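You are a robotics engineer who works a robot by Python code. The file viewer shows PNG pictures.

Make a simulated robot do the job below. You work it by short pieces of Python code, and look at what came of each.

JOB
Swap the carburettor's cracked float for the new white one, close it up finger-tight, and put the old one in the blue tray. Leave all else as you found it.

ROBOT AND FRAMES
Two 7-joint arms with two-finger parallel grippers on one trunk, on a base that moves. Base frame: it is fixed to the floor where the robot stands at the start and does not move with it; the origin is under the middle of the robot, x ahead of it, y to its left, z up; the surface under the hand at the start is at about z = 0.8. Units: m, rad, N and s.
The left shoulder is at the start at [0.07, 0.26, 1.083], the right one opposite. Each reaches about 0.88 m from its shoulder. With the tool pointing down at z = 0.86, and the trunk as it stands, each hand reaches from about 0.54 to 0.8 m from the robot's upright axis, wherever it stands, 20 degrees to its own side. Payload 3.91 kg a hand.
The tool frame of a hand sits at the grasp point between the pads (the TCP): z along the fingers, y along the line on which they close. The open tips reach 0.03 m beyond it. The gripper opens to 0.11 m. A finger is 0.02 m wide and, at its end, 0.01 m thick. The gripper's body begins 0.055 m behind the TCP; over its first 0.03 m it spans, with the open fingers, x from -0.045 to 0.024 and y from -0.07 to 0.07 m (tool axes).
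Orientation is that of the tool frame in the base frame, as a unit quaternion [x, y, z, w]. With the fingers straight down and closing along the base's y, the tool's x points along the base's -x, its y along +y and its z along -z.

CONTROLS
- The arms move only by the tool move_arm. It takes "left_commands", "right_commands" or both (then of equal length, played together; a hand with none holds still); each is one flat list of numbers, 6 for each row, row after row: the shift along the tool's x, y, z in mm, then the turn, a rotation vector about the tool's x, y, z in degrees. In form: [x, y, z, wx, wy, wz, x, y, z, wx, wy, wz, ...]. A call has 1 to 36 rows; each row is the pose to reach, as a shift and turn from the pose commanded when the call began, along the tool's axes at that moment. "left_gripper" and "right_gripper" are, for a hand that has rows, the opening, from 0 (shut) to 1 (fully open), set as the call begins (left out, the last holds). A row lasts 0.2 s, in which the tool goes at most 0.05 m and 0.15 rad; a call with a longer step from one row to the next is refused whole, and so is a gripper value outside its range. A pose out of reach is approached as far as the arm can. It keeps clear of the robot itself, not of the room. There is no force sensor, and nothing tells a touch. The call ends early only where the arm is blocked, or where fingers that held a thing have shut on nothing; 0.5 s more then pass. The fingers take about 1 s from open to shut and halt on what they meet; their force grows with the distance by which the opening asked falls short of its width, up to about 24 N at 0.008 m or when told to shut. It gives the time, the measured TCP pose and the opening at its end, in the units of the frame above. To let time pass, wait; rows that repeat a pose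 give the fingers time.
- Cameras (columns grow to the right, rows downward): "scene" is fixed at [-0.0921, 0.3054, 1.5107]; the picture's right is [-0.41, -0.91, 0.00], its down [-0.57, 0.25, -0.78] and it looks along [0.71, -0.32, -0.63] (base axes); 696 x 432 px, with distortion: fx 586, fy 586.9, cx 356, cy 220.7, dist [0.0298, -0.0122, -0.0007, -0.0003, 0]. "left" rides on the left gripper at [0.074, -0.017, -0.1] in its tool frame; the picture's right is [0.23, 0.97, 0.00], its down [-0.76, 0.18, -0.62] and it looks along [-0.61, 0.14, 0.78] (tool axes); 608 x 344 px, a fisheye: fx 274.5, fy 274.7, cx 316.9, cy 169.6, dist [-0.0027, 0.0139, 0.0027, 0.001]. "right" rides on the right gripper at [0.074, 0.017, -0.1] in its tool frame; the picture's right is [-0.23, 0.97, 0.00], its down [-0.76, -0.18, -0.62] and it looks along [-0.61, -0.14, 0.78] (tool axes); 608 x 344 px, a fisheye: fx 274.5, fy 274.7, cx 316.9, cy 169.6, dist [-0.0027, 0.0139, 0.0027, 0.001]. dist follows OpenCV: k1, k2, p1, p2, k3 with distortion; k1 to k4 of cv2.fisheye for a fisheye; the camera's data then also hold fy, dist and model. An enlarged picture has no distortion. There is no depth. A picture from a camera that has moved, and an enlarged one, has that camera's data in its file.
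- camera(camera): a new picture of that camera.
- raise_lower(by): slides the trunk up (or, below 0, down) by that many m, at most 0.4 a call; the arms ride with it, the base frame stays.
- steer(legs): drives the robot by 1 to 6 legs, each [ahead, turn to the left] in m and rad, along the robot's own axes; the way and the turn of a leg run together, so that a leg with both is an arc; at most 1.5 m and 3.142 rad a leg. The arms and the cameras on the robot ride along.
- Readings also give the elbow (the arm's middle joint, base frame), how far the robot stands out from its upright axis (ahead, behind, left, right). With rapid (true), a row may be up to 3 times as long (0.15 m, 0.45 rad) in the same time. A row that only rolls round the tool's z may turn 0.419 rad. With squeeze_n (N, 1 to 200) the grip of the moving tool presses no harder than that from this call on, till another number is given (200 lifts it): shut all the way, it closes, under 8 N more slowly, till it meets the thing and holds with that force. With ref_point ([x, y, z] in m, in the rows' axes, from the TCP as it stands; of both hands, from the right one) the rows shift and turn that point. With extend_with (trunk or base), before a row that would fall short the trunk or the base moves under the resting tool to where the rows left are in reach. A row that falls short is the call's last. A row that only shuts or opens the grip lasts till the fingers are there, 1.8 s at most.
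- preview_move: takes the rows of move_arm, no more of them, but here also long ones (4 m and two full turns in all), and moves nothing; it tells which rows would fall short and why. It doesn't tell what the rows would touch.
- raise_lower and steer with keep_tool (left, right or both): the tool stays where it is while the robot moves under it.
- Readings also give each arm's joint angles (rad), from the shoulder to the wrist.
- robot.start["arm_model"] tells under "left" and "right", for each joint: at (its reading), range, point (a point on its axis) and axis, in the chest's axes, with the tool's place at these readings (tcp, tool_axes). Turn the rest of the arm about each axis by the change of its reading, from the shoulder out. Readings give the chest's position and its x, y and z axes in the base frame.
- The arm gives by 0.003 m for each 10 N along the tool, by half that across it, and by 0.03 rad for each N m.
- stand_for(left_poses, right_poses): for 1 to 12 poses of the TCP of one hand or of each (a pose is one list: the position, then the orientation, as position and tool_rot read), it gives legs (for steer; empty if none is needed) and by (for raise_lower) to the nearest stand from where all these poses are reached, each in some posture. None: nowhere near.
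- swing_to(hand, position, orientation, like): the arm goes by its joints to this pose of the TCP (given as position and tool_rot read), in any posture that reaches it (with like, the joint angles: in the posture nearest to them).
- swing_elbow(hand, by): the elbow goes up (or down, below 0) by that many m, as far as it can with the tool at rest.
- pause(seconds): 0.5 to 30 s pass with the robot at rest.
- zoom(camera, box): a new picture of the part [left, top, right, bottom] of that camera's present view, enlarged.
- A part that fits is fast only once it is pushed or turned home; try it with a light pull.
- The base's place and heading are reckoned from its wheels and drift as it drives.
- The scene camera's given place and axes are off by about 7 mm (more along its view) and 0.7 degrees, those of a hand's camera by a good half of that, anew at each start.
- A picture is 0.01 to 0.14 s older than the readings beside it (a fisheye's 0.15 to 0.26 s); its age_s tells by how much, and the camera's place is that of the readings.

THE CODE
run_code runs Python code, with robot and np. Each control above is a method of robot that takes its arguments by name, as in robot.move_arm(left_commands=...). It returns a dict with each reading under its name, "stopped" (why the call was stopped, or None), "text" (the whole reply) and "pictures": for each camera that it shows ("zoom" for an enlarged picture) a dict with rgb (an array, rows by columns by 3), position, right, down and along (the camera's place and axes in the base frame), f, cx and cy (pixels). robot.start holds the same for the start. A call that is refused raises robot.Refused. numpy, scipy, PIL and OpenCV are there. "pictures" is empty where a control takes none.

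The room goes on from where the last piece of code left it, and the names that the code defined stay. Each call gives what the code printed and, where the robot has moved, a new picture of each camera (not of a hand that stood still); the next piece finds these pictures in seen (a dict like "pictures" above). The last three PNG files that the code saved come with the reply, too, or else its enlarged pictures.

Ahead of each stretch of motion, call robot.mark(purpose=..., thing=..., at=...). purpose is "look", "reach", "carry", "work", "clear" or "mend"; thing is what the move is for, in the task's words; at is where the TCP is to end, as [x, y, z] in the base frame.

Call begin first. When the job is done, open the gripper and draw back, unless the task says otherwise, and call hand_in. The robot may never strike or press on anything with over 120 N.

Request:
begin()

```text
The code runs in /workdir/runs/start0.
time: 0.0
left_position: [0.5511, 0.3121, 1.0631]
left_tool_rot: [-0.001, 1.0, -0.001, 0.0]
left_gripper_width: 0.1096
left_joint angles: [2.356, 0.496, -2.194, 1.485, -1.459, 0.684, 2.381]
left_elbow: [0.3251, 0.4158, 1.3133]
right_position: [0.3628, -0.1311, 1.1303]
right_tool_rot: [-0.001, 1.0, 0.001, 0.0]
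right_gripper_width: 0.1101
right_joint angles: [2.449, 0.387, -1.562, 2.058, -1.459, 0.876, -2.988]
right_elbow: [0.3012, -0.3755, 1.3604]
trunk travel left (down, up): [-0.593, 0.347]
robot x, y, heading: [0.0007, 0.0001, -0.0]
stands out: [0.605, 0.284, 0.502, 0.432]
chest position: [-0.0001, 0.0015, 1.083]
chest axes: [[1.0, 0.0, -0.0002], [0.0, 1.0, -0.0001], [0.0002, 0.0001, 1.0]]
at 0 s; pictures: scene, right, left
```

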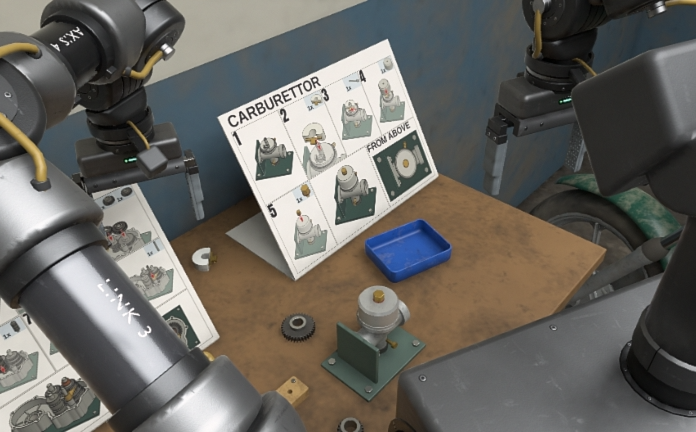

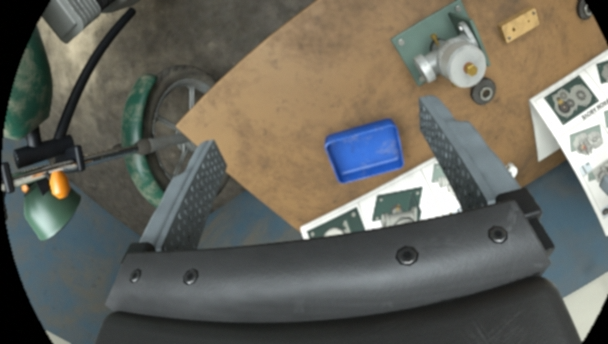

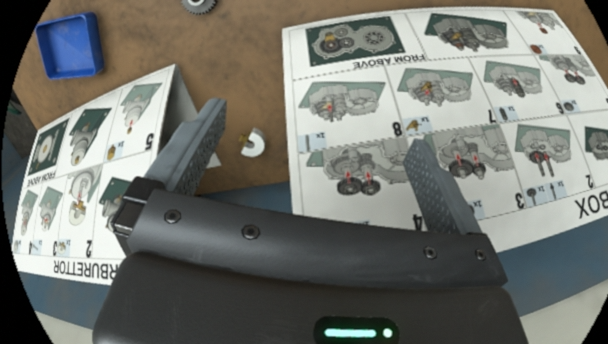

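```python
from PIL import Image
def save(p,name,scale=1):
    im=Image.fromarray(p['rgb'])
    if scale!=1: im=im.resize((int(im.width*scale),int(im.height*scale)),Image.LANCZOS)
    im.save(name)
z1=robot.zoom(camera="scene",box=[215,35,445,285])
p=z1['pictures']['zoom']; print(p['rgb'].shape,{k:v for k,v in p.items() if k!='rgb'})
save(p,'a.png')
z2=robot.zoom(camera="scene",box=[310,270,440,410]); save(z2['pictures']['zoom'],'b.png')
z3=robot.zoom(camera="scene",box=[160,225,260,290]); save(z3['pictures']['zoom'],'c.png')
print(robot.start.keys())
print(robot.start['arm_model'])
```

```text
(434, 696, 3) {'position': array([-0.0921,  0.3054,  1.5107]), 'right': array([-0.4055, -0.9141,  0.    ]), 'down': array([-0.5716,  0.2536, -0.7803]), 'along': array([ 0.7133, -0.3165, -0.6254]), 'f': 1022.0, 'cx': 393.0, 'cy': 322.2, 'age_s': 0.084}
dict_keys(['stopped', 'text', 'time', 'left_position', 'left_tool_rot', 'left_gripper_width', 'left_joint angles', 'left_elbow', 'right_position', 'right_tool_rot', 'right_gripper_width', 'right_joint angles', 'right_elbow', 'trunk travel left (down, up)', 'robot x, y, heading', 'stands out', 'chest position', 'chest axes', 'pictures', 'arm_model'])
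{'left': {'at': [2.35619, 0.4955, -2.19353, 1.4851, -1.45997, 0.68382, 2.38028], 'range': [[-1.15192, 2.96706], [-0.40143, 2.56563], [-2.56563, 2.56563], [0.03491, 2.51327], [-1.46608, 1.46608], [-2.00713, 2.00713], [-3.00197, 3.00197]], 'point': [[0.0698, 0.1877, 0.0001], [0.0698, 0.2601, 0.0001], [0.1404, 0.3141, 0.0707], [0.3264, 0.4178, 0.2312], [0.5147, 0.2786, 0.231], [0.5502, 0.3124, 0.1709], [0.5502, 0.3124, 0.1159]], 'axis': [[0.0, -1.0, -0.0001], [-0.7072, 0.0, 0.707], [-0.622, -0.4754, -0.6222], [0.3784, 0.5132, -0.7703], [-0.561, -0.5348, -0.6319], [-0.6899, 0.7239, -0.0002], [-0.0002, 0.0, 1.0]], 'slides': [False, False, False, False, False, False, False], 'tcp': [0.5502, 0.3124, -0.0191], 'tool_axes': [[-1.0, 0.0001, -0.0002], [0.0001, 1.0, 0.0], [0.0002, 0.0, -1.0]]}, 'right': {'at': [2.44887, 0.38799, -1.56172, 2.05687, -1.45997, 0.87668, -2.98748], 'range': [[-1.15192, 2.96706], [-0.40143, 2.56563], [-2.56563, 2.56563], [0.03491, 2.51327], [-1.46608, 1.46608], [-2.00713, 2.00713], [-3.00197, 3.00197]], 'point': [[0.0698, -0.1879, 0.0001], [0.0698, -0.2602, 0.0001], [0.1369, -0.3032, 0.0809], [0.3007, -0.3747, 0.2789], [0.3044, -0.1407, 0.2864], [0.3632, -0.1315, 0.2368], [0.3632, -0.1315, 0.1818]], 'axis': [[0.0, -1.0, -0.0001], [0.7697, 0.0, -0.6384], [0.591, -0.3783, 0.7124], [-0.7718, -0.0085, 0.6358], [0.6321, 0.0979, 0.7687], [-0.1538, 0.9881, 0.0006], [0.0, 0.0006, -1.0]], 'slides': [False, False, False, False, False, False, False], 'tcp': [0.3632, -0.1314, 0.0468], 'tool_axes': [[-1.0, -0.0003, 0.0], [-0.0003, 1.0, 0.0006], [0.0, 0.0006, -1.0]]}}
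at 0 s; pictures: a.png, b.png, c.png
```

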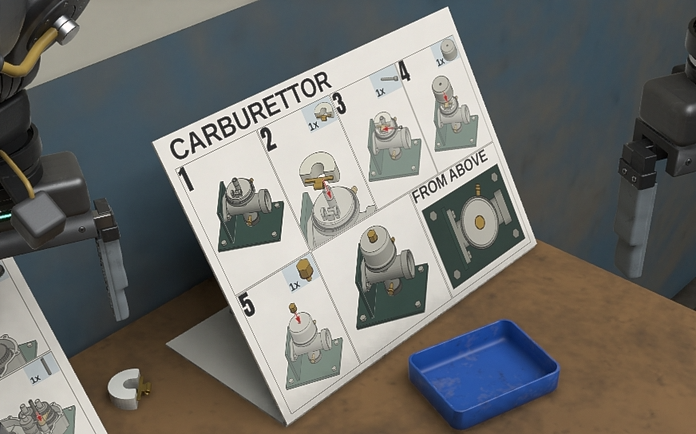

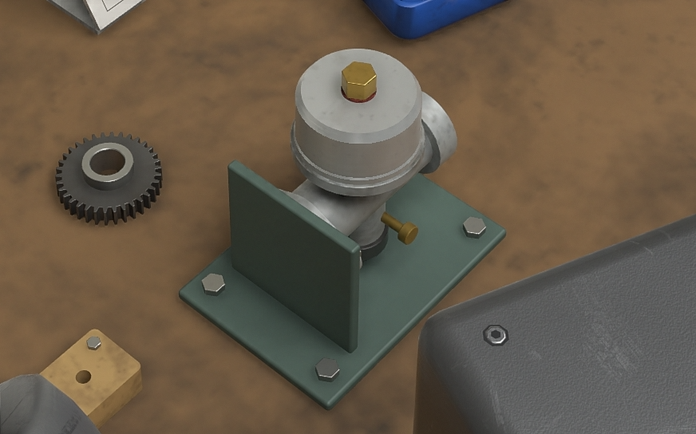

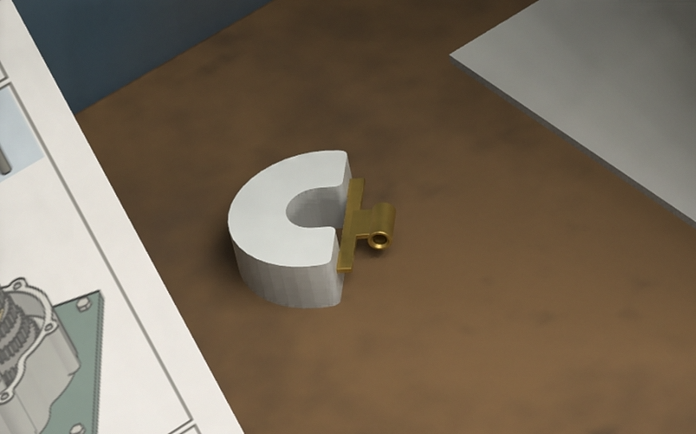

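```python
def zoom(cam,box,name=None,scale=1):
    p=robot.zoom(camera=cam,box=[float(b) for b in box])['pictures']['zoom']
    if name: save(p,name,scale)
    return p
zoom("scene",[230,120,310,190],'a.png',1.5)
zoom("scene",[280,90,360,180],'b.png',1.5)
zoom("scene",[320,70,390,145],'c.png',1.5)
```

```text
at 0 s; pictures: a.png, b.png, c.png
```

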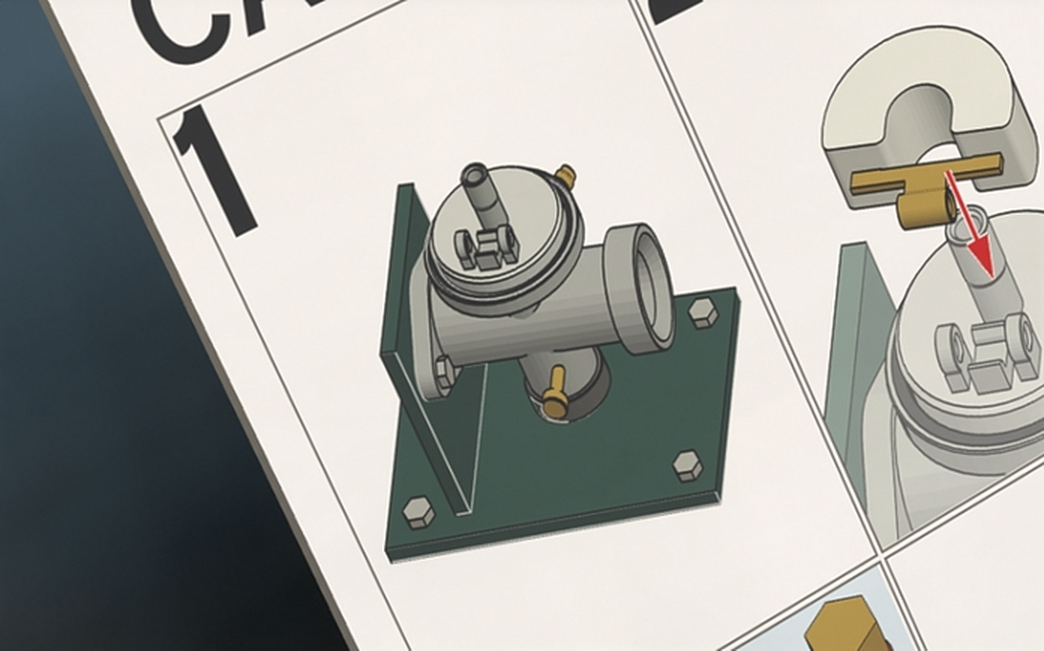

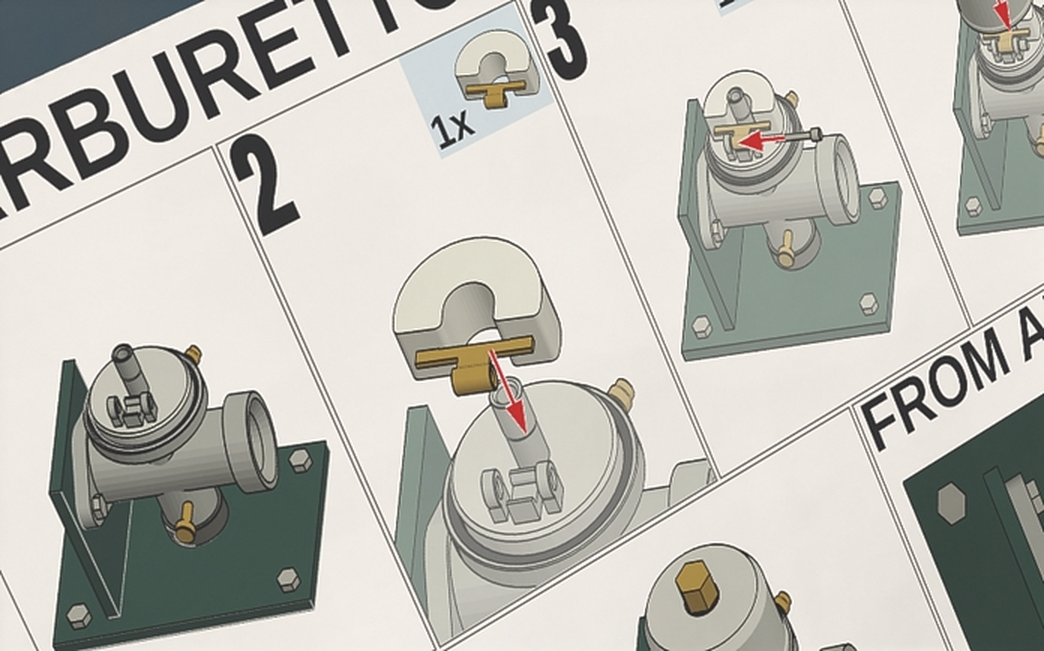

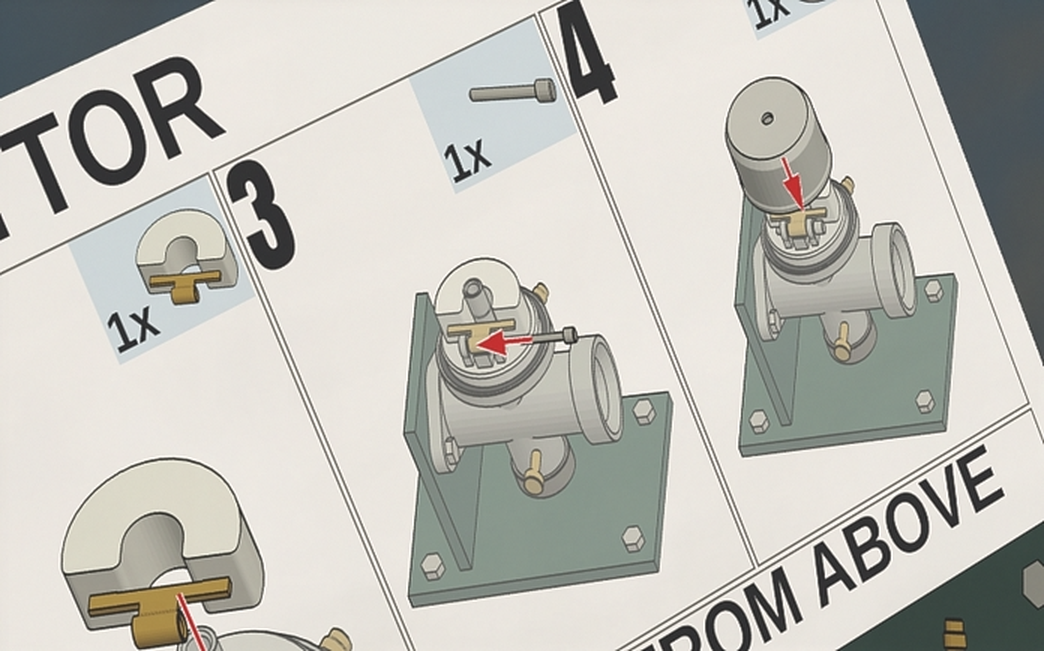

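```python
zoom("scene",[360,50,420,130],'a.png',1.5)
zoom("scene",[270,160,390,265],'b.png',1.5)
zoom("scene",[365,125,440,205],'c.png',1.5)
```

```text
at 0 s; pictures: a.png, b.png, c.png
```

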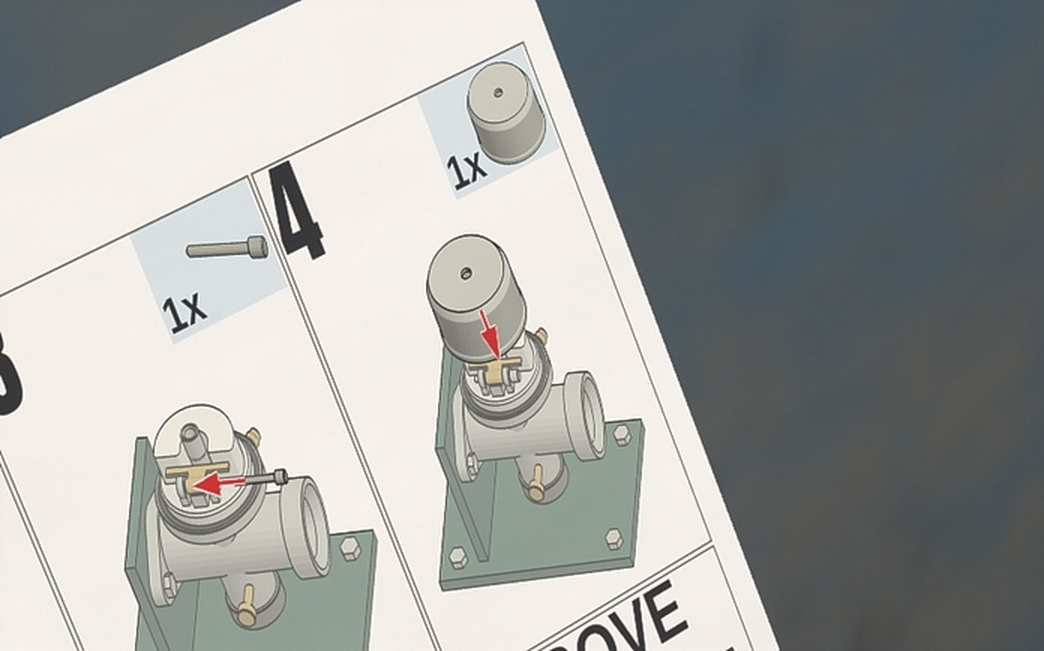

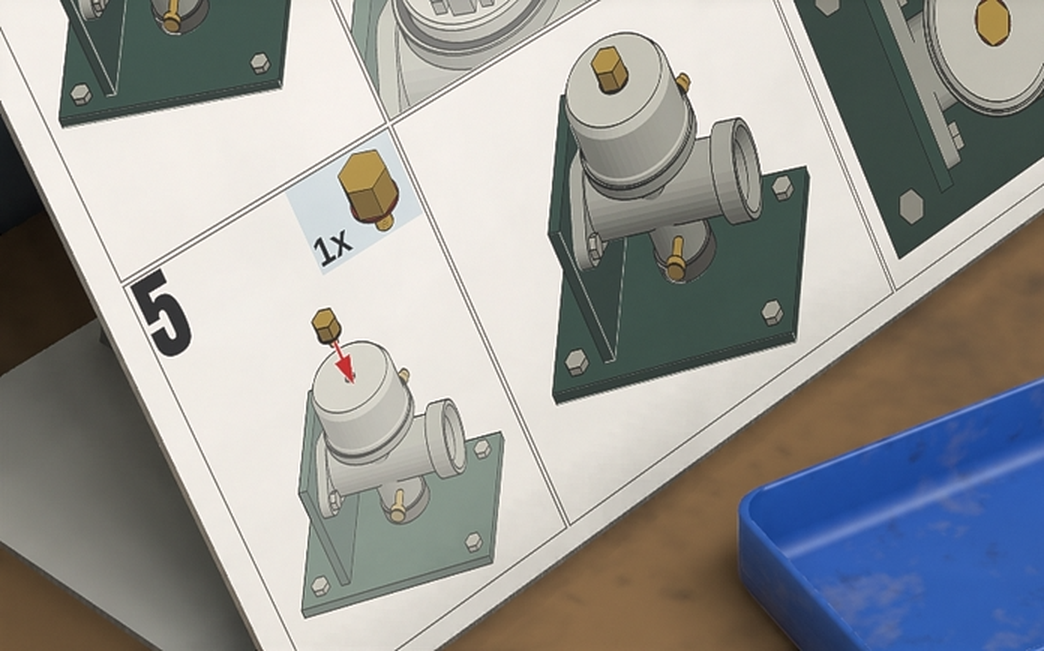

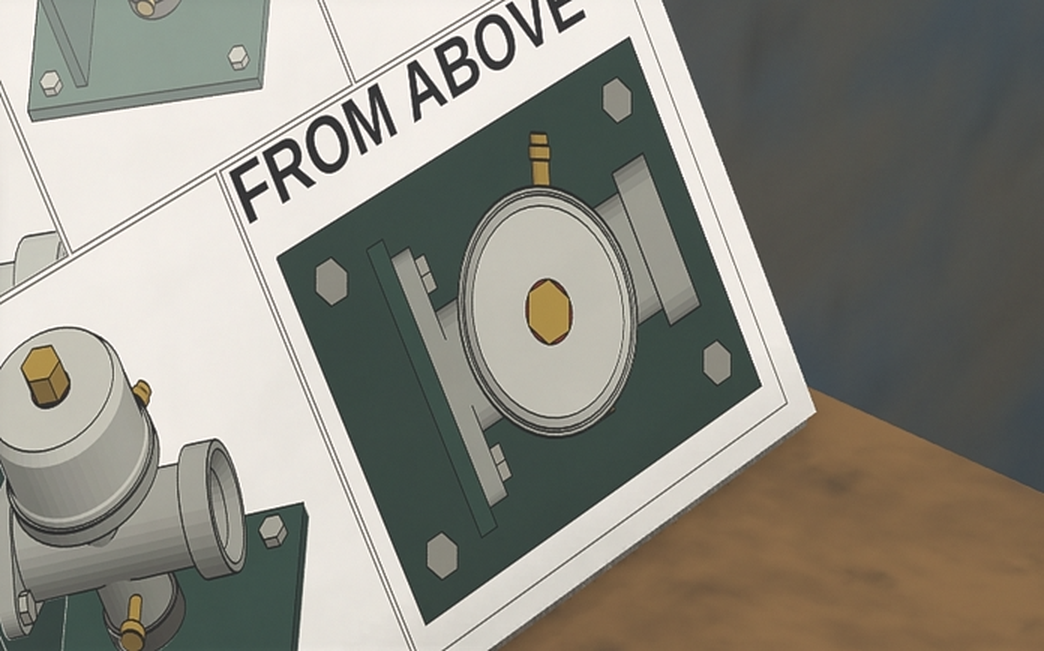

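```python
pr=zoom("right",[380,0,560,120],'a.png',1.5)
pl=zoom("left",[200,100,300,180],'b.png',1.5)
ps=zoom("scene",[150,250,480,432],'c.png',1.5)
for p in (pr,pl,ps): print({k:v for k,v in p.items() if k!='rgb'},p['rgb'].shape)
for k,p in robot.start['pictures'].items(): print(k,{k:v for k,v in p.items() if k!='rgb'},p['rgb'].shape)
```

```text
{'position': array([ 0.2886, -0.1145,  1.2307]), 'right': array([ 2.277e-01,  9.737e-01, -5.000e-04]), 'down': array([ 0.7619, -0.1779,  0.6228]), 'along': array([ 0.6063, -0.1422, -0.7824]), 'f': 497.3, 'cx': -117.8, 'cy': 603.0, 'age_s': 0.174} (608, 608, 3)
{'position': array([0.477 , 0.2967, 1.1633]), 'right': array([-0.2251,  0.9744,  0.0015]), 'down': array([0.7625, 0.1751, 0.6228]), 'along': array([ 0.6065,  0.1414, -0.7823]), 'f': 1508.6, 'cx': 700.5, 'cy': 482.0, 'age_s': 0.173} (608, 608, 3)
{'position': array([-0.0921,  0.3054,  1.5107]), 'right': array([-0.4055, -0.9141,  0.    ]), 'down': array([-0.5716,  0.2536, -0.7803]), 'along': array([ 0.7133, -0.3165, -0.6254]), 'f': 1239.2, 'cx': 433.9, 'cy': -35.0, 'age_s': 0.084} (434, 696, 3)
scene {'position': array([-0.0921,  0.3054,  1.5107]), 'right': array([-0.4055, -0.9141,  0.    ]), 'down': array([-0.5716,  0.2536, -0.7803]), 'along': array([ 0.7133, -0.3165, -0.6254]), 'f': 586.0, 'cx': 356.0, 'cy': 220.7, 'fy': 586.9, 'dist': array([ 0.0298, -0.0122, -0.0007, -0.0003,  0.    ]), 'model': 'radial', 'age_s': 0.084} (432, 696, 3)
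right {'position': array([ 0.2886, -0.1145,  1.2307]), 'right': array([ 2.277e-01,  9.737e-01, -5.000e-04]), 'down': array([ 0.7619, -0.1779,  0.6228]), 'along': array([ 0.6063, -0.1422, -0.7824]), 'f': 274.5, 'cx': 316.9, 'cy': 169.6, 'fy': 274.7, 'dist': array([-0.0027,  0.0139,  0.0027,  0.001 ]), 'model': 'fisheye', 'age_s': 0.174} (344, 608, 3)
left {'position': array([0.477 , 0.2967, 1.1633]), 'right': array([-0.2251,  0.9744,  0.0015]), 'down': array([0.7625, 0.1751, 0.6228]), 'along': array([ 0.6065,  0.1414, -0.7823]), 'f': 274.5, 'cx': 316.9, 'cy': 169.6, 'fy': 274.7, 'dist': array([-0.0027,  0.0139,  0.0027,  0.001 ]), 'model': 'fisheye', 'age_s': 0.173} (344, 608, 3)
at 0 s; pictures: a.png, b.png, c.png
```

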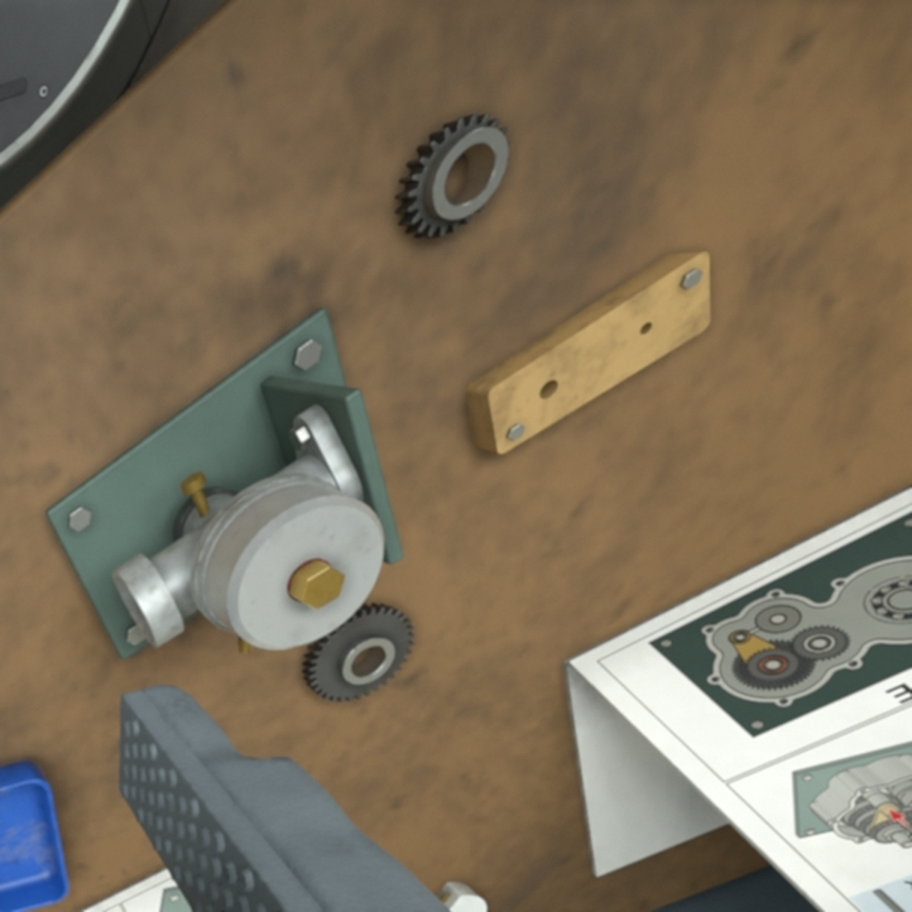

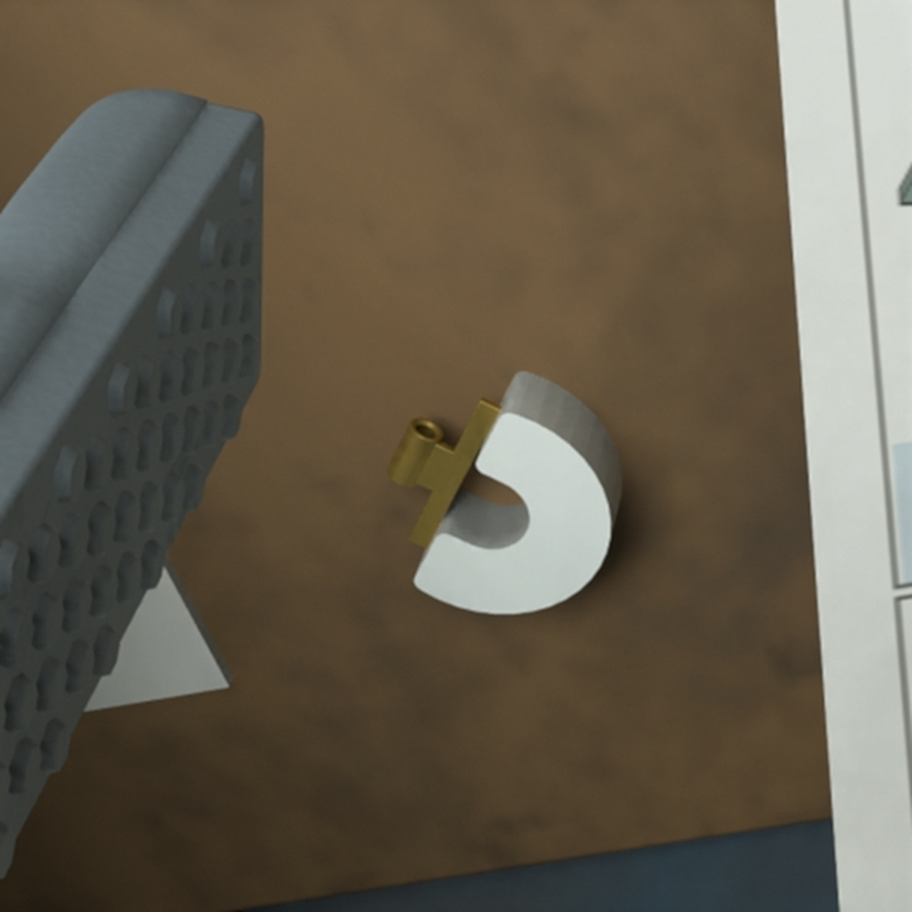

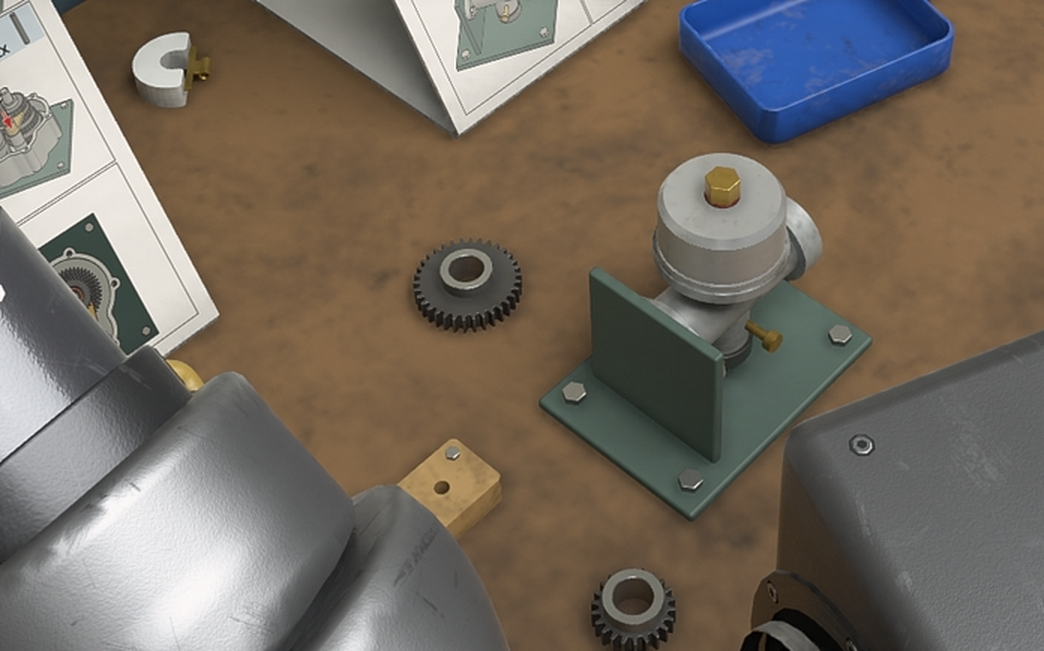

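```python
import cv2
from scipy.spatial.transform import Rotation as Rot
np.set_printoptions(precision=4,suppress=True)
def ray(p,u,v,s=1):
    u=(u+0.5)/s-0.5; v=(v+0.5)/s-0.5
    if 'dist' in p:
        K=np.array([[p['f'],0,p['cx']],[0,p['fy'],p['cy']],[0,0,1]])
        pt=np.array([[[u,v]]],float)
        xy=(cv2.fisheye.undistortPoints(pt,K,p['dist']) if p['model']=='fisheye' else cv2.undistortPoints(pt,K,p['dist']))[0,0]
    else: xy=((u-p['cx'])/p['f'],(v-p['cy'])/p['f'])
    d=p['right']*xy[0]+p['down']*xy[1]+p['along']
    return np.array(p['position']),d/np.linalg.norm(d)
def onz(p,u,v,z,s=1):
    o,d=ray(p,u,v,s); return o+d*(z-o[2])/d[2]
def tri(*rays):
    A=np.zeros((3,3));b=np.zeros(3)
    for o,d in rays:
        M=np.eye(3)-np.outer(d,d);A+=M;b+=M@o
    x=np.linalg.solve(A,b)
    return x,[round(float(np.linalg.norm((np.eye(3)-np.outer(d,d))@(x-o)))*1000,2) for o,d in rays]
def proj(p,X,s=1):
    X=np.atleast_2d(X)-p['position']
    c=np.stack([X@p['right'],X@p['down'],X@p['along']],1)
    if 'dist' in p:
        K=np.array([[p['f'],0,p['cx']],[0,p['fy'],p['cy']],[0,0,1]])
        if p['model']=='fisheye': uv=cv2.fisheye.projectPoints(c[None],np.zeros(3),np.zeros(3),K,p['dist'])[0][0]
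        else: uv=cv2.projectPoints(c,np.zeros(3),np.zeros(3),K,p['dist'])[0][:,0]
    else: uv=np.stack([c[:,0]/c[:,2]*p['f']+p['cx'],c[:,1]/c[:,2]*p['f']+p['cy']],1)
    return (uv+0.5)*s-0.5
for n,a,b in [('bolt top',(323,586),(722,180)),('plate bolt near-left',(309,354),(691,479)),('plate bolt near-right',(80,519),(840,333)),('block hole',(548,389),(442,487)),('block screw',(516,432),(453,452)),('gear1',(368,661),(466,267)),('gear2',(470,173),(633,594)),('plate corner',(324,311),(692,516)),('plate corner2',(50,514),(871,339))]:
    print(n,*tri(ray(pr,*a,1.5),ray(ps,*b,1.5)))
pf=z3['pictures']['zoom']
for n,a,b in [('float tube',(425,430),(379,240)),('float corner',(505,412),(333,262)),('float corner2',(415,580),(347,152))]:
    print(n,*tri(ray(pl,*a,1.5),ray(pf,*b)))
S=robot.start['pictures']['scene']
for n,a in [('table corner',(606,251)),('table',(560,310)),('table back',(440,176)),('sheet L',(296,279)),('sheet R',(439,176)),('sheet back',(226,234)),('sheet2',(219,338)),('tray',(409,255)),('tray1',(394,282)),('tray2',(450,258)),('table back2',(172,240))]:
    print(n,onz(S,*a,0.8))
```

```text
bolt top [0.4098 0.0504 0.9337] [1.51, 1.51]
plate bolt near-left [0.3509 0.091  0.8188] [1.55, 1.55]
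plate bolt near-right [ 0.3965 -0.0086  0.8174] [0.93, 0.93]
block hole [0.3872 0.1933 0.8256] [1.98, 1.98]
block screw [0.4013 0.1833 0.8275] [2.14, 2.14]
gear1 [0.5016 0.1416 0.8257] [1.89, 1.89]
gear2 [0.3041 0.1385 0.8271] [0.94, 0.94]
plate corner [0.3369 0.0971 0.8139] [1.77, 1.77]
plate corner2 [ 0.3915 -0.0224  0.8124] [1.56, 1.56]
float tube [0.7246 0.2264 0.7904] [5.11, 5.11]
float corner [0.711  0.2414 0.7995] [5.88, 5.88]
float corner2 [0.7559 0.2272 0.7967] [5.48, 5.48]
table corner [ 0.4542 -0.4331  0.8   ]
table [ 0.3722 -0.2633  0.8   ]
table back [ 0.7852 -0.2806  0.8   ]
sheet L [0.6137 0.1054 0.8   ]
sheet R [ 0.7861 -0.2787  0.8   ]
sheet back [0.7811 0.1857 0.8   ]
sheet2 [0.5393 0.2574 0.8   ]
tray [ 0.5892 -0.1017  0.8   ]
tray1 [ 0.5386 -0.0458  0.8   ]
tray2 [ 0.5523 -0.1652  0.8   ]
table back2 [0.8046 0.2814 0.8   ]
at 0 s; pictures: none, as the robot has not moved
```

```python
g1=zoom("scene",[60,100,240,230],'a.png',1.5)
g2=zoom("scene",[470,50,620,200],'b.png',1.5)
g3=zoom("right",[100,60,560,300],'c.png',1.5)
```

```text
at 0 s; pictures: a.png, b.png, c.png
```

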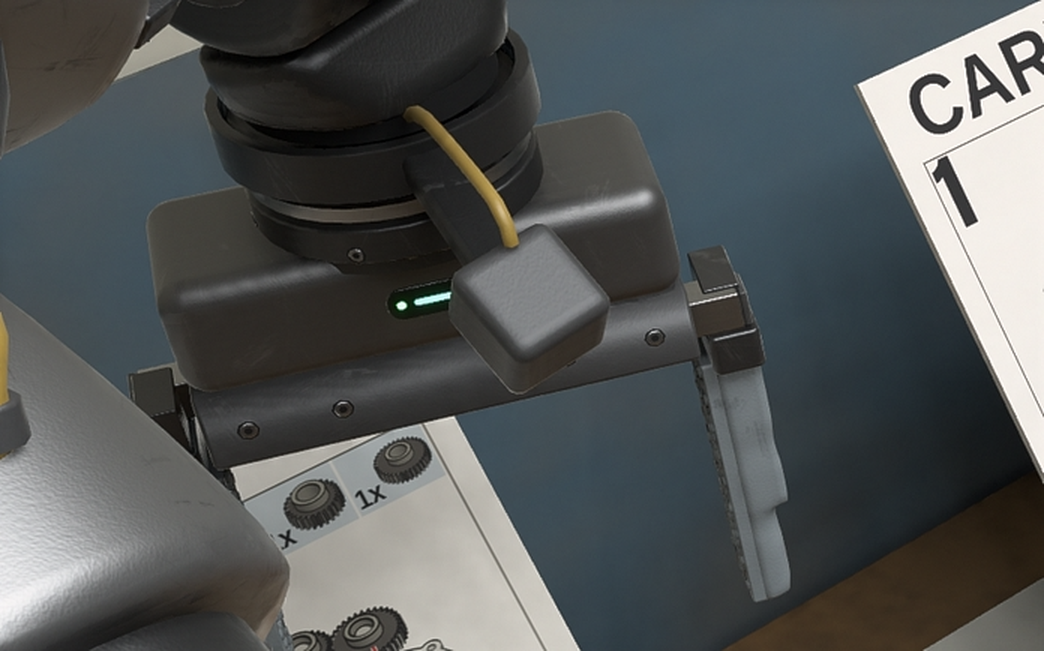

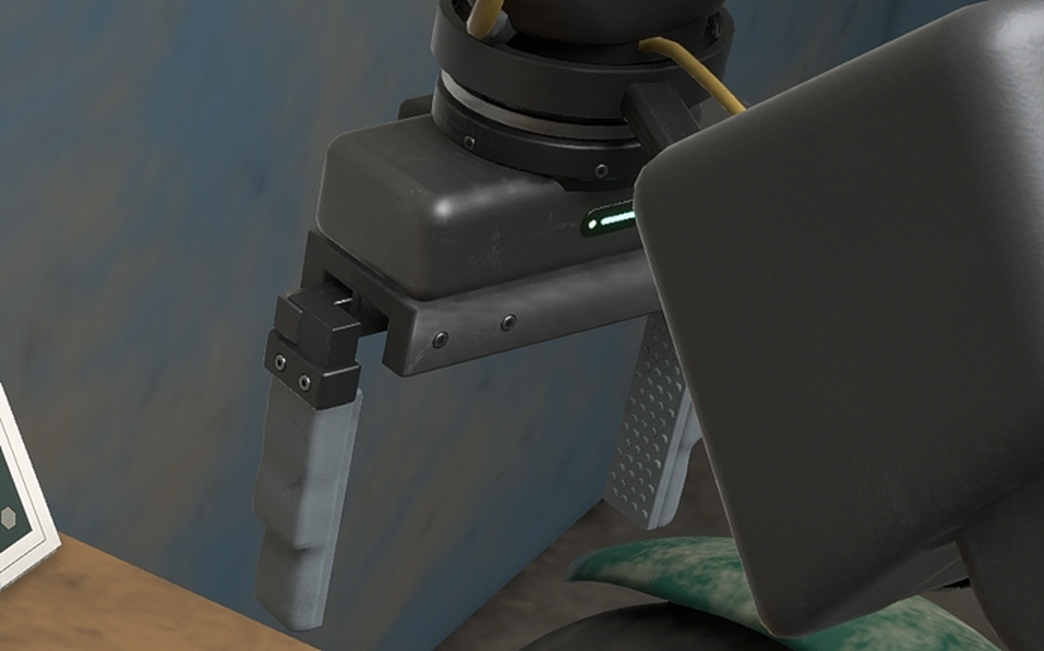

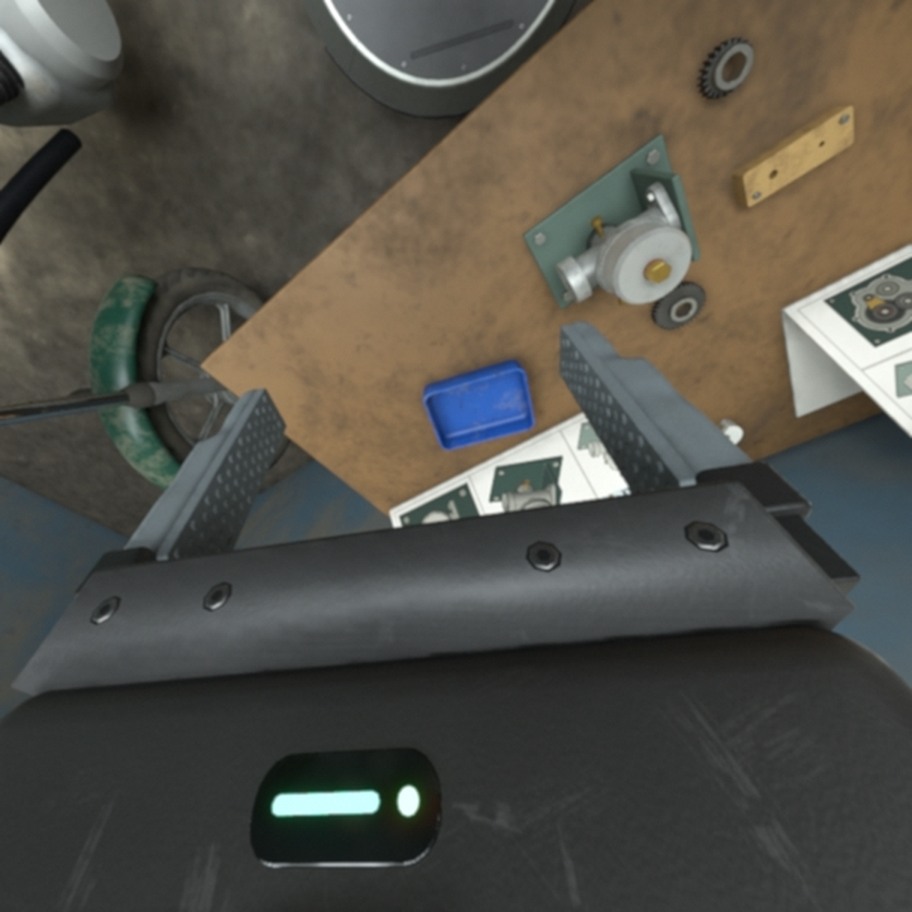

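```python
from scipy.optimize import least_squares
AM=robot.start['arm_model']
def fk(h,q,full=False):
    m=AM[h]; R=np.eye(3); t=np.zeros(3); pts=[]
    for i in range(7):
        a=np.array(m['axis'][i]);a=a/np.linalg.norm(a);p=np.array(m['point'][i])
        pts.append(R@p+t)
        Ri=Rot.from_rotvec(a*(q[i]-m['at'][i])).as_matrix()
        t=t+R@(p-Ri@p); R=R@Ri
    P=R@np.array(m['tcp'])+t; RR=R@np.array(m['tool_axes']).T
    return (P,RR,np.array(pts)) if full else (P,RR)
R0=np.diag([-1.,1,-1])
def Rdown(yaw_deg): return Rot.from_euler('z',yaw_deg,degrees=True).as_matrix()@R0
def quat(R): return Rot.from_matrix(R).as_quat().tolist()
def ik(h,P,R,chest,q0=None,margin=0.0):
    m=AM[h]; rg=np.array(m['range']); lo=rg[:,0]+margin; hi=rg[:,1]-margin
    lo[6]=-9;hi[6]=9
    q0=np.clip(np.array(m['at'] if q0 is None else q0),lo+1e-4,hi-1e-4)
    def f(q):
        p,r=fk(h,q)
        return np.r_[(p+chest-P)*10,Rot.from_matrix(r@R.T).as_rotvec(),0.003*(q-q0)]
    s=least_squares(f,q0,bounds=(lo,hi))
    return s.x,np.linalg.norm(s.fun[:6])
for h,P,yaw in [('left',[0.41,0.05,0.93],24.6),('right',[0.41,0.05,0.945],24.6),('right',[0.41,0.0,0.92],24.6),('left',[0.73,0.24,0.84],72),('left',[0.59,-0.1,0.85],0),('left',[0.387,0.193,0.86],0),('right',[0.387,0.193,0.86],0),('right',[0.44,-0.15,0.85],24)]:
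    print(h,P,robot.stand_for(**{h+'_poses':[P+quat(Rdown(yaw))]})['text'].replace('\n',' | '))
    for ch in ([0,0,1.083],[0,0,1.2],[0,0,1.3],[-0.1,0,1.083],[0,0,0.95]):
        q,e=ik(h,np.array(P),Rdown(yaw),np.array(ch)); print('   ',ch,q.round(2),round(e,4),(fk(h,q,True)[2][3]+ch).round(2))
```

```text
left [0.41, 0.05, 0.93] legs: [] | by: 0.0
    [0, 0, 1.083] [ 2.08  0.14 -1.8   2.06 -1.19  0.37  3.93] 0.0 [0.4  0.28 1.26]
    [0, 0, 1.2] [ 1.83  0.09 -1.93  2.04 -1.16  0.09  3.92] 0.0 [0.44 0.27 1.29]
    [0, 0, 1.3] [ 1.6   0.06 -2.02  1.91 -1.13 -0.11  3.81] 0.0 [0.45 0.26 1.3 ]
    [-0.1, 0, 1.083] [ 2.01  0.1  -1.87  1.65 -1.29  0.42  3.54] 0.0 [0.32 0.27 1.24]
    [0, 0, 0.95] [ 2.31  0.17 -1.68  1.91 -1.33  0.69  3.79] 0.0 [0.35 0.29 1.2 ]
right [0.41, 0.05, 0.945] legs: [] | by: 0.0
    [0, 0, 1.083] [ 2.1  -0.11 -1.76  1.79 -1.21  0.46 -3.21] 0.0 [ 0.4  -0.19  1.26]
    [0, 0, 1.2] [ 1.87 -0.16 -1.9   1.79 -1.15  0.21 -3.2 ] 0.0 [ 0.43 -0.17  1.3 ]
    [0, 0, 1.3] [ 1.67 -0.21 -2.04  1.68 -1.07  0.04 -3.26] 0.0 [ 0.43 -0.16  1.32]
    [-0.1, 0, 1.083] [ 2.11 -0.18 -1.99  1.4  -1.14  0.61 -3.54] 0.0 [ 0.29 -0.16  1.26]
    [0, 0, 0.95] [ 2.37 -0.1  -1.72  1.61 -1.28  0.78 -3.37] 0.0 [ 0.33 -0.19  1.22]
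right [0.41, 0.0, 0.92] legs: [] | by: -0.1
    [0, 0, 1.083] [ 2.03  0.01 -1.77  1.94 -1.23  0.36 -3.2 ] 0.0 [ 0.41 -0.23  1.25]
    [0, 0, 1.2] [ 1.8  -0.04 -1.92  1.91 -1.16  0.1  -3.21] 0.0 [ 0.44 -0.22  1.28]
    [0, 0, 1.3] [ 1.61 -0.08 -2.07  1.78 -1.07 -0.06 -3.31] 0.0 [ 0.44 -0.2   1.3 ]
    [-0.1, 0, 1.083] [ 2.05 -0.04 -1.96  1.55 -1.17  0.48 -3.54] 0.0 [ 0.31 -0.22  1.25]
    [0, 0, 0.95] [ 2.3   0.04 -1.68  1.8  -1.3   0.68 -3.32] 0.0 [ 0.36 -0.24  1.2 ]
left [0.73, 0.24, 0.84] legs: [[0.15, 0.0]] | by: 0.0
    [0, 0, 1.083] [ 1.7  -0.01 -2.57  0.45 -1.05  0.91  3.51] 0.0609 [0.45 0.24 1.11]
    [0, 0, 1.2] [ 1.49 -0.02 -2.57  0.35 -0.87  0.82  3.6 ] 0.0891 [0.44 0.24 1.14]
    [0, 0, 1.3] [ 1.29 -0.01 -2.57  0.26 -0.64  0.69  3.7 ] 0.1936 [0.43 0.24 1.17]
    [-0.1, 0, 1.083] [ 1.61  0.   -2.57  0.28 -0.67  0.79  3.7 ] 0.4305 [0.35 0.24 1.07]
    [0, 0, 0.95] [ 1.94  0.   -2.57  0.54 -1.17  0.99  3.45] 0.1279 [0.43 0.24 1.06]
left [0.59, -0.1, 0.85] legs: [[0.0, -0.785], [0.1061, 0.0], [0.0, 0.785]] | by: 0.1
    [0, 0, 1.083] [ 1.84 -0.4  -2.2   0.84 -1.08  0.65  2.93] 0.0668 [0.4  0.09 1.16]
    [0, 0, 1.2] [ 1.56 -0.4  -2.14  0.71 -1.07  0.4   2.81] 0.0989 [0.41 0.09 1.18]
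    [0, 0, 1.3] [ 1.35 -0.4  -2.21  0.59 -0.9   0.29  2.76] 0.1771 [0.4  0.09 1.21]
    [-0.1, 0, 1.083] [ 1.78 -0.4  -2.57  0.62 -0.53  0.86  3.14] 0.2863 [0.31 0.1  1.13]
    [0, 0, 0.95] [ 2.18 -0.4  -2.4   0.97 -0.72  1.02  3.21] 0.0851 [0.36 0.09 1.13]
left [0.387, 0.193, 0.86] legs: [] | by: -0.1
    [0, 0, 1.083] [ 2.04  0.47 -2.06  2.37 -1.09  0.11  3.4 ] 0.0 [0.39 0.41 1.23]
    [0, 0, 1.2] [ 1.74  0.43 -2.15  2.24 -1.07 -0.19  3.3 ] 0.0 [0.42 0.39 1.24]
    [0, 0, 1.3] [ 1.49  0.41 -2.21  2.04 -0.98 -0.35  3.12] 0.0 [0.42 0.39 1.25]
    [-0.1, 0, 1.083] [ 1.98  0.45 -2.06  1.97 -1.15  0.23  3.05] 0.0 [0.3  0.4  1.21]
    [0, 0, 0.95] [ 2.35  0.52 -1.93  2.31 -1.15  0.53  3.35] 0.0 [0.32 0.42 1.18]
right [0.387, 0.193, 0.86] legs: [[0.0, -1.571], [-0.075, 0.0], [0.0, 1.571]] | by: 0.0
    [0, 0, 1.083] [ 1.75 -0.4  -1.63  1.41 -1.34  0.16 -2.88] 0.1455 [ 0.4  -0.08  1.14]
    [0, 0, 1.2] [ 1.35 -0.4  -1.58  1.26 -1.43 -0.22 -3.08] 0.1555 [ 0.4  -0.08  1.13]
    [0, 0, 1.3] [ 1.03 -0.4  -1.48  1.03 -1.39 -0.57 -3.4 ] 0.153 [ 0.36 -0.08  1.13]
    [-0.1, 0, 1.083] [ 1.74 -0.4  -1.7   1.07 -1.3   0.2  -3.2 ] 0.1869 [ 0.3  -0.08  1.14]
    [0, 0, 0.95] [ 2.23 -0.4  -1.73  1.4  -1.11  0.63 -2.77] 0.1122 [ 0.34 -0.08  1.15]
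right [0.44, -0.15, 0.85] legs: [] | by: 0.0
    [0, 0, 1.083] [ 1.88  0.39 -1.89  2.11 -1.26  0.14 -3.43] 0.0 [ 0.42 -0.38  1.18]
    [0, 0, 1.2] [ 1.65  0.34 -2.04  1.99 -1.14 -0.1  -3.52] 0.0 [ 0.44 -0.36  1.22]
    [0, 0, 1.3] [ 1.48  0.28 -2.18  1.8  -0.97 -0.22 -3.65] 0.0 [ 0.44 -0.34  1.25]
    [-0.1, 0, 1.083] [ 1.92  0.29 -2.05  1.69 -1.16  0.28 -3.75] 0.0 [ 0.32 -0.34  1.2 ]
    [0, 0, 0.95] [ 2.15  0.41 -1.77  2.07 -1.35  0.48 -3.47] 0.0 [ 0.37 -0.38  1.14]
at 0 s; pictures: scene
```

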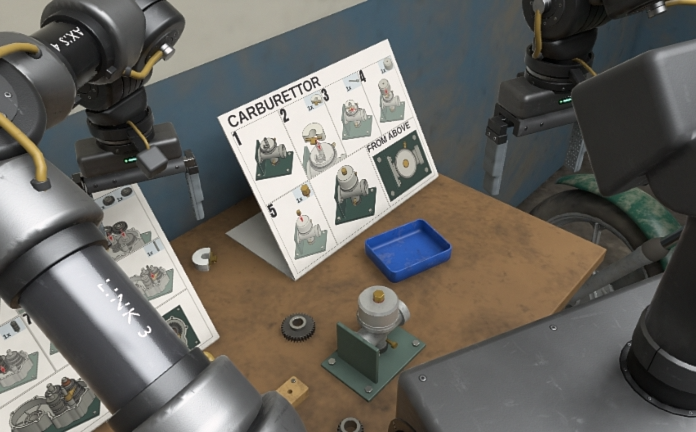

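```python
def zat(cam,X,half,name=None,scale=1,full=None):
    full=full or robot.camera(camera=cam)['pictures'][cam]
    u,v=proj(full,np.array(X,float))[0]
    H,W=full['rgb'].shape[:2]
    hx=half*(1.6 if cam=='scene' else 1)
    u=np.clip(u,hx,W-hx);v=np.clip(v,half,H-half)
    return zoom(cam,[u-hx,v-half,u+hx,v+half],name,scale)
b1=zat('scene',[0.41,0.05,0.91],30,'a.png',1.5)
b2=zat('right',[0.41,0.05,0.92],32,'b.png',1.5)
b3=zoom('left',[0,0,608,344],'c.png',1.5)
print(b1['f'],b2['f'],b3['f'])
```

```text
4249.2 1547.6 141.8
at 0 s; pictures: a.png, b.png, c.png
```

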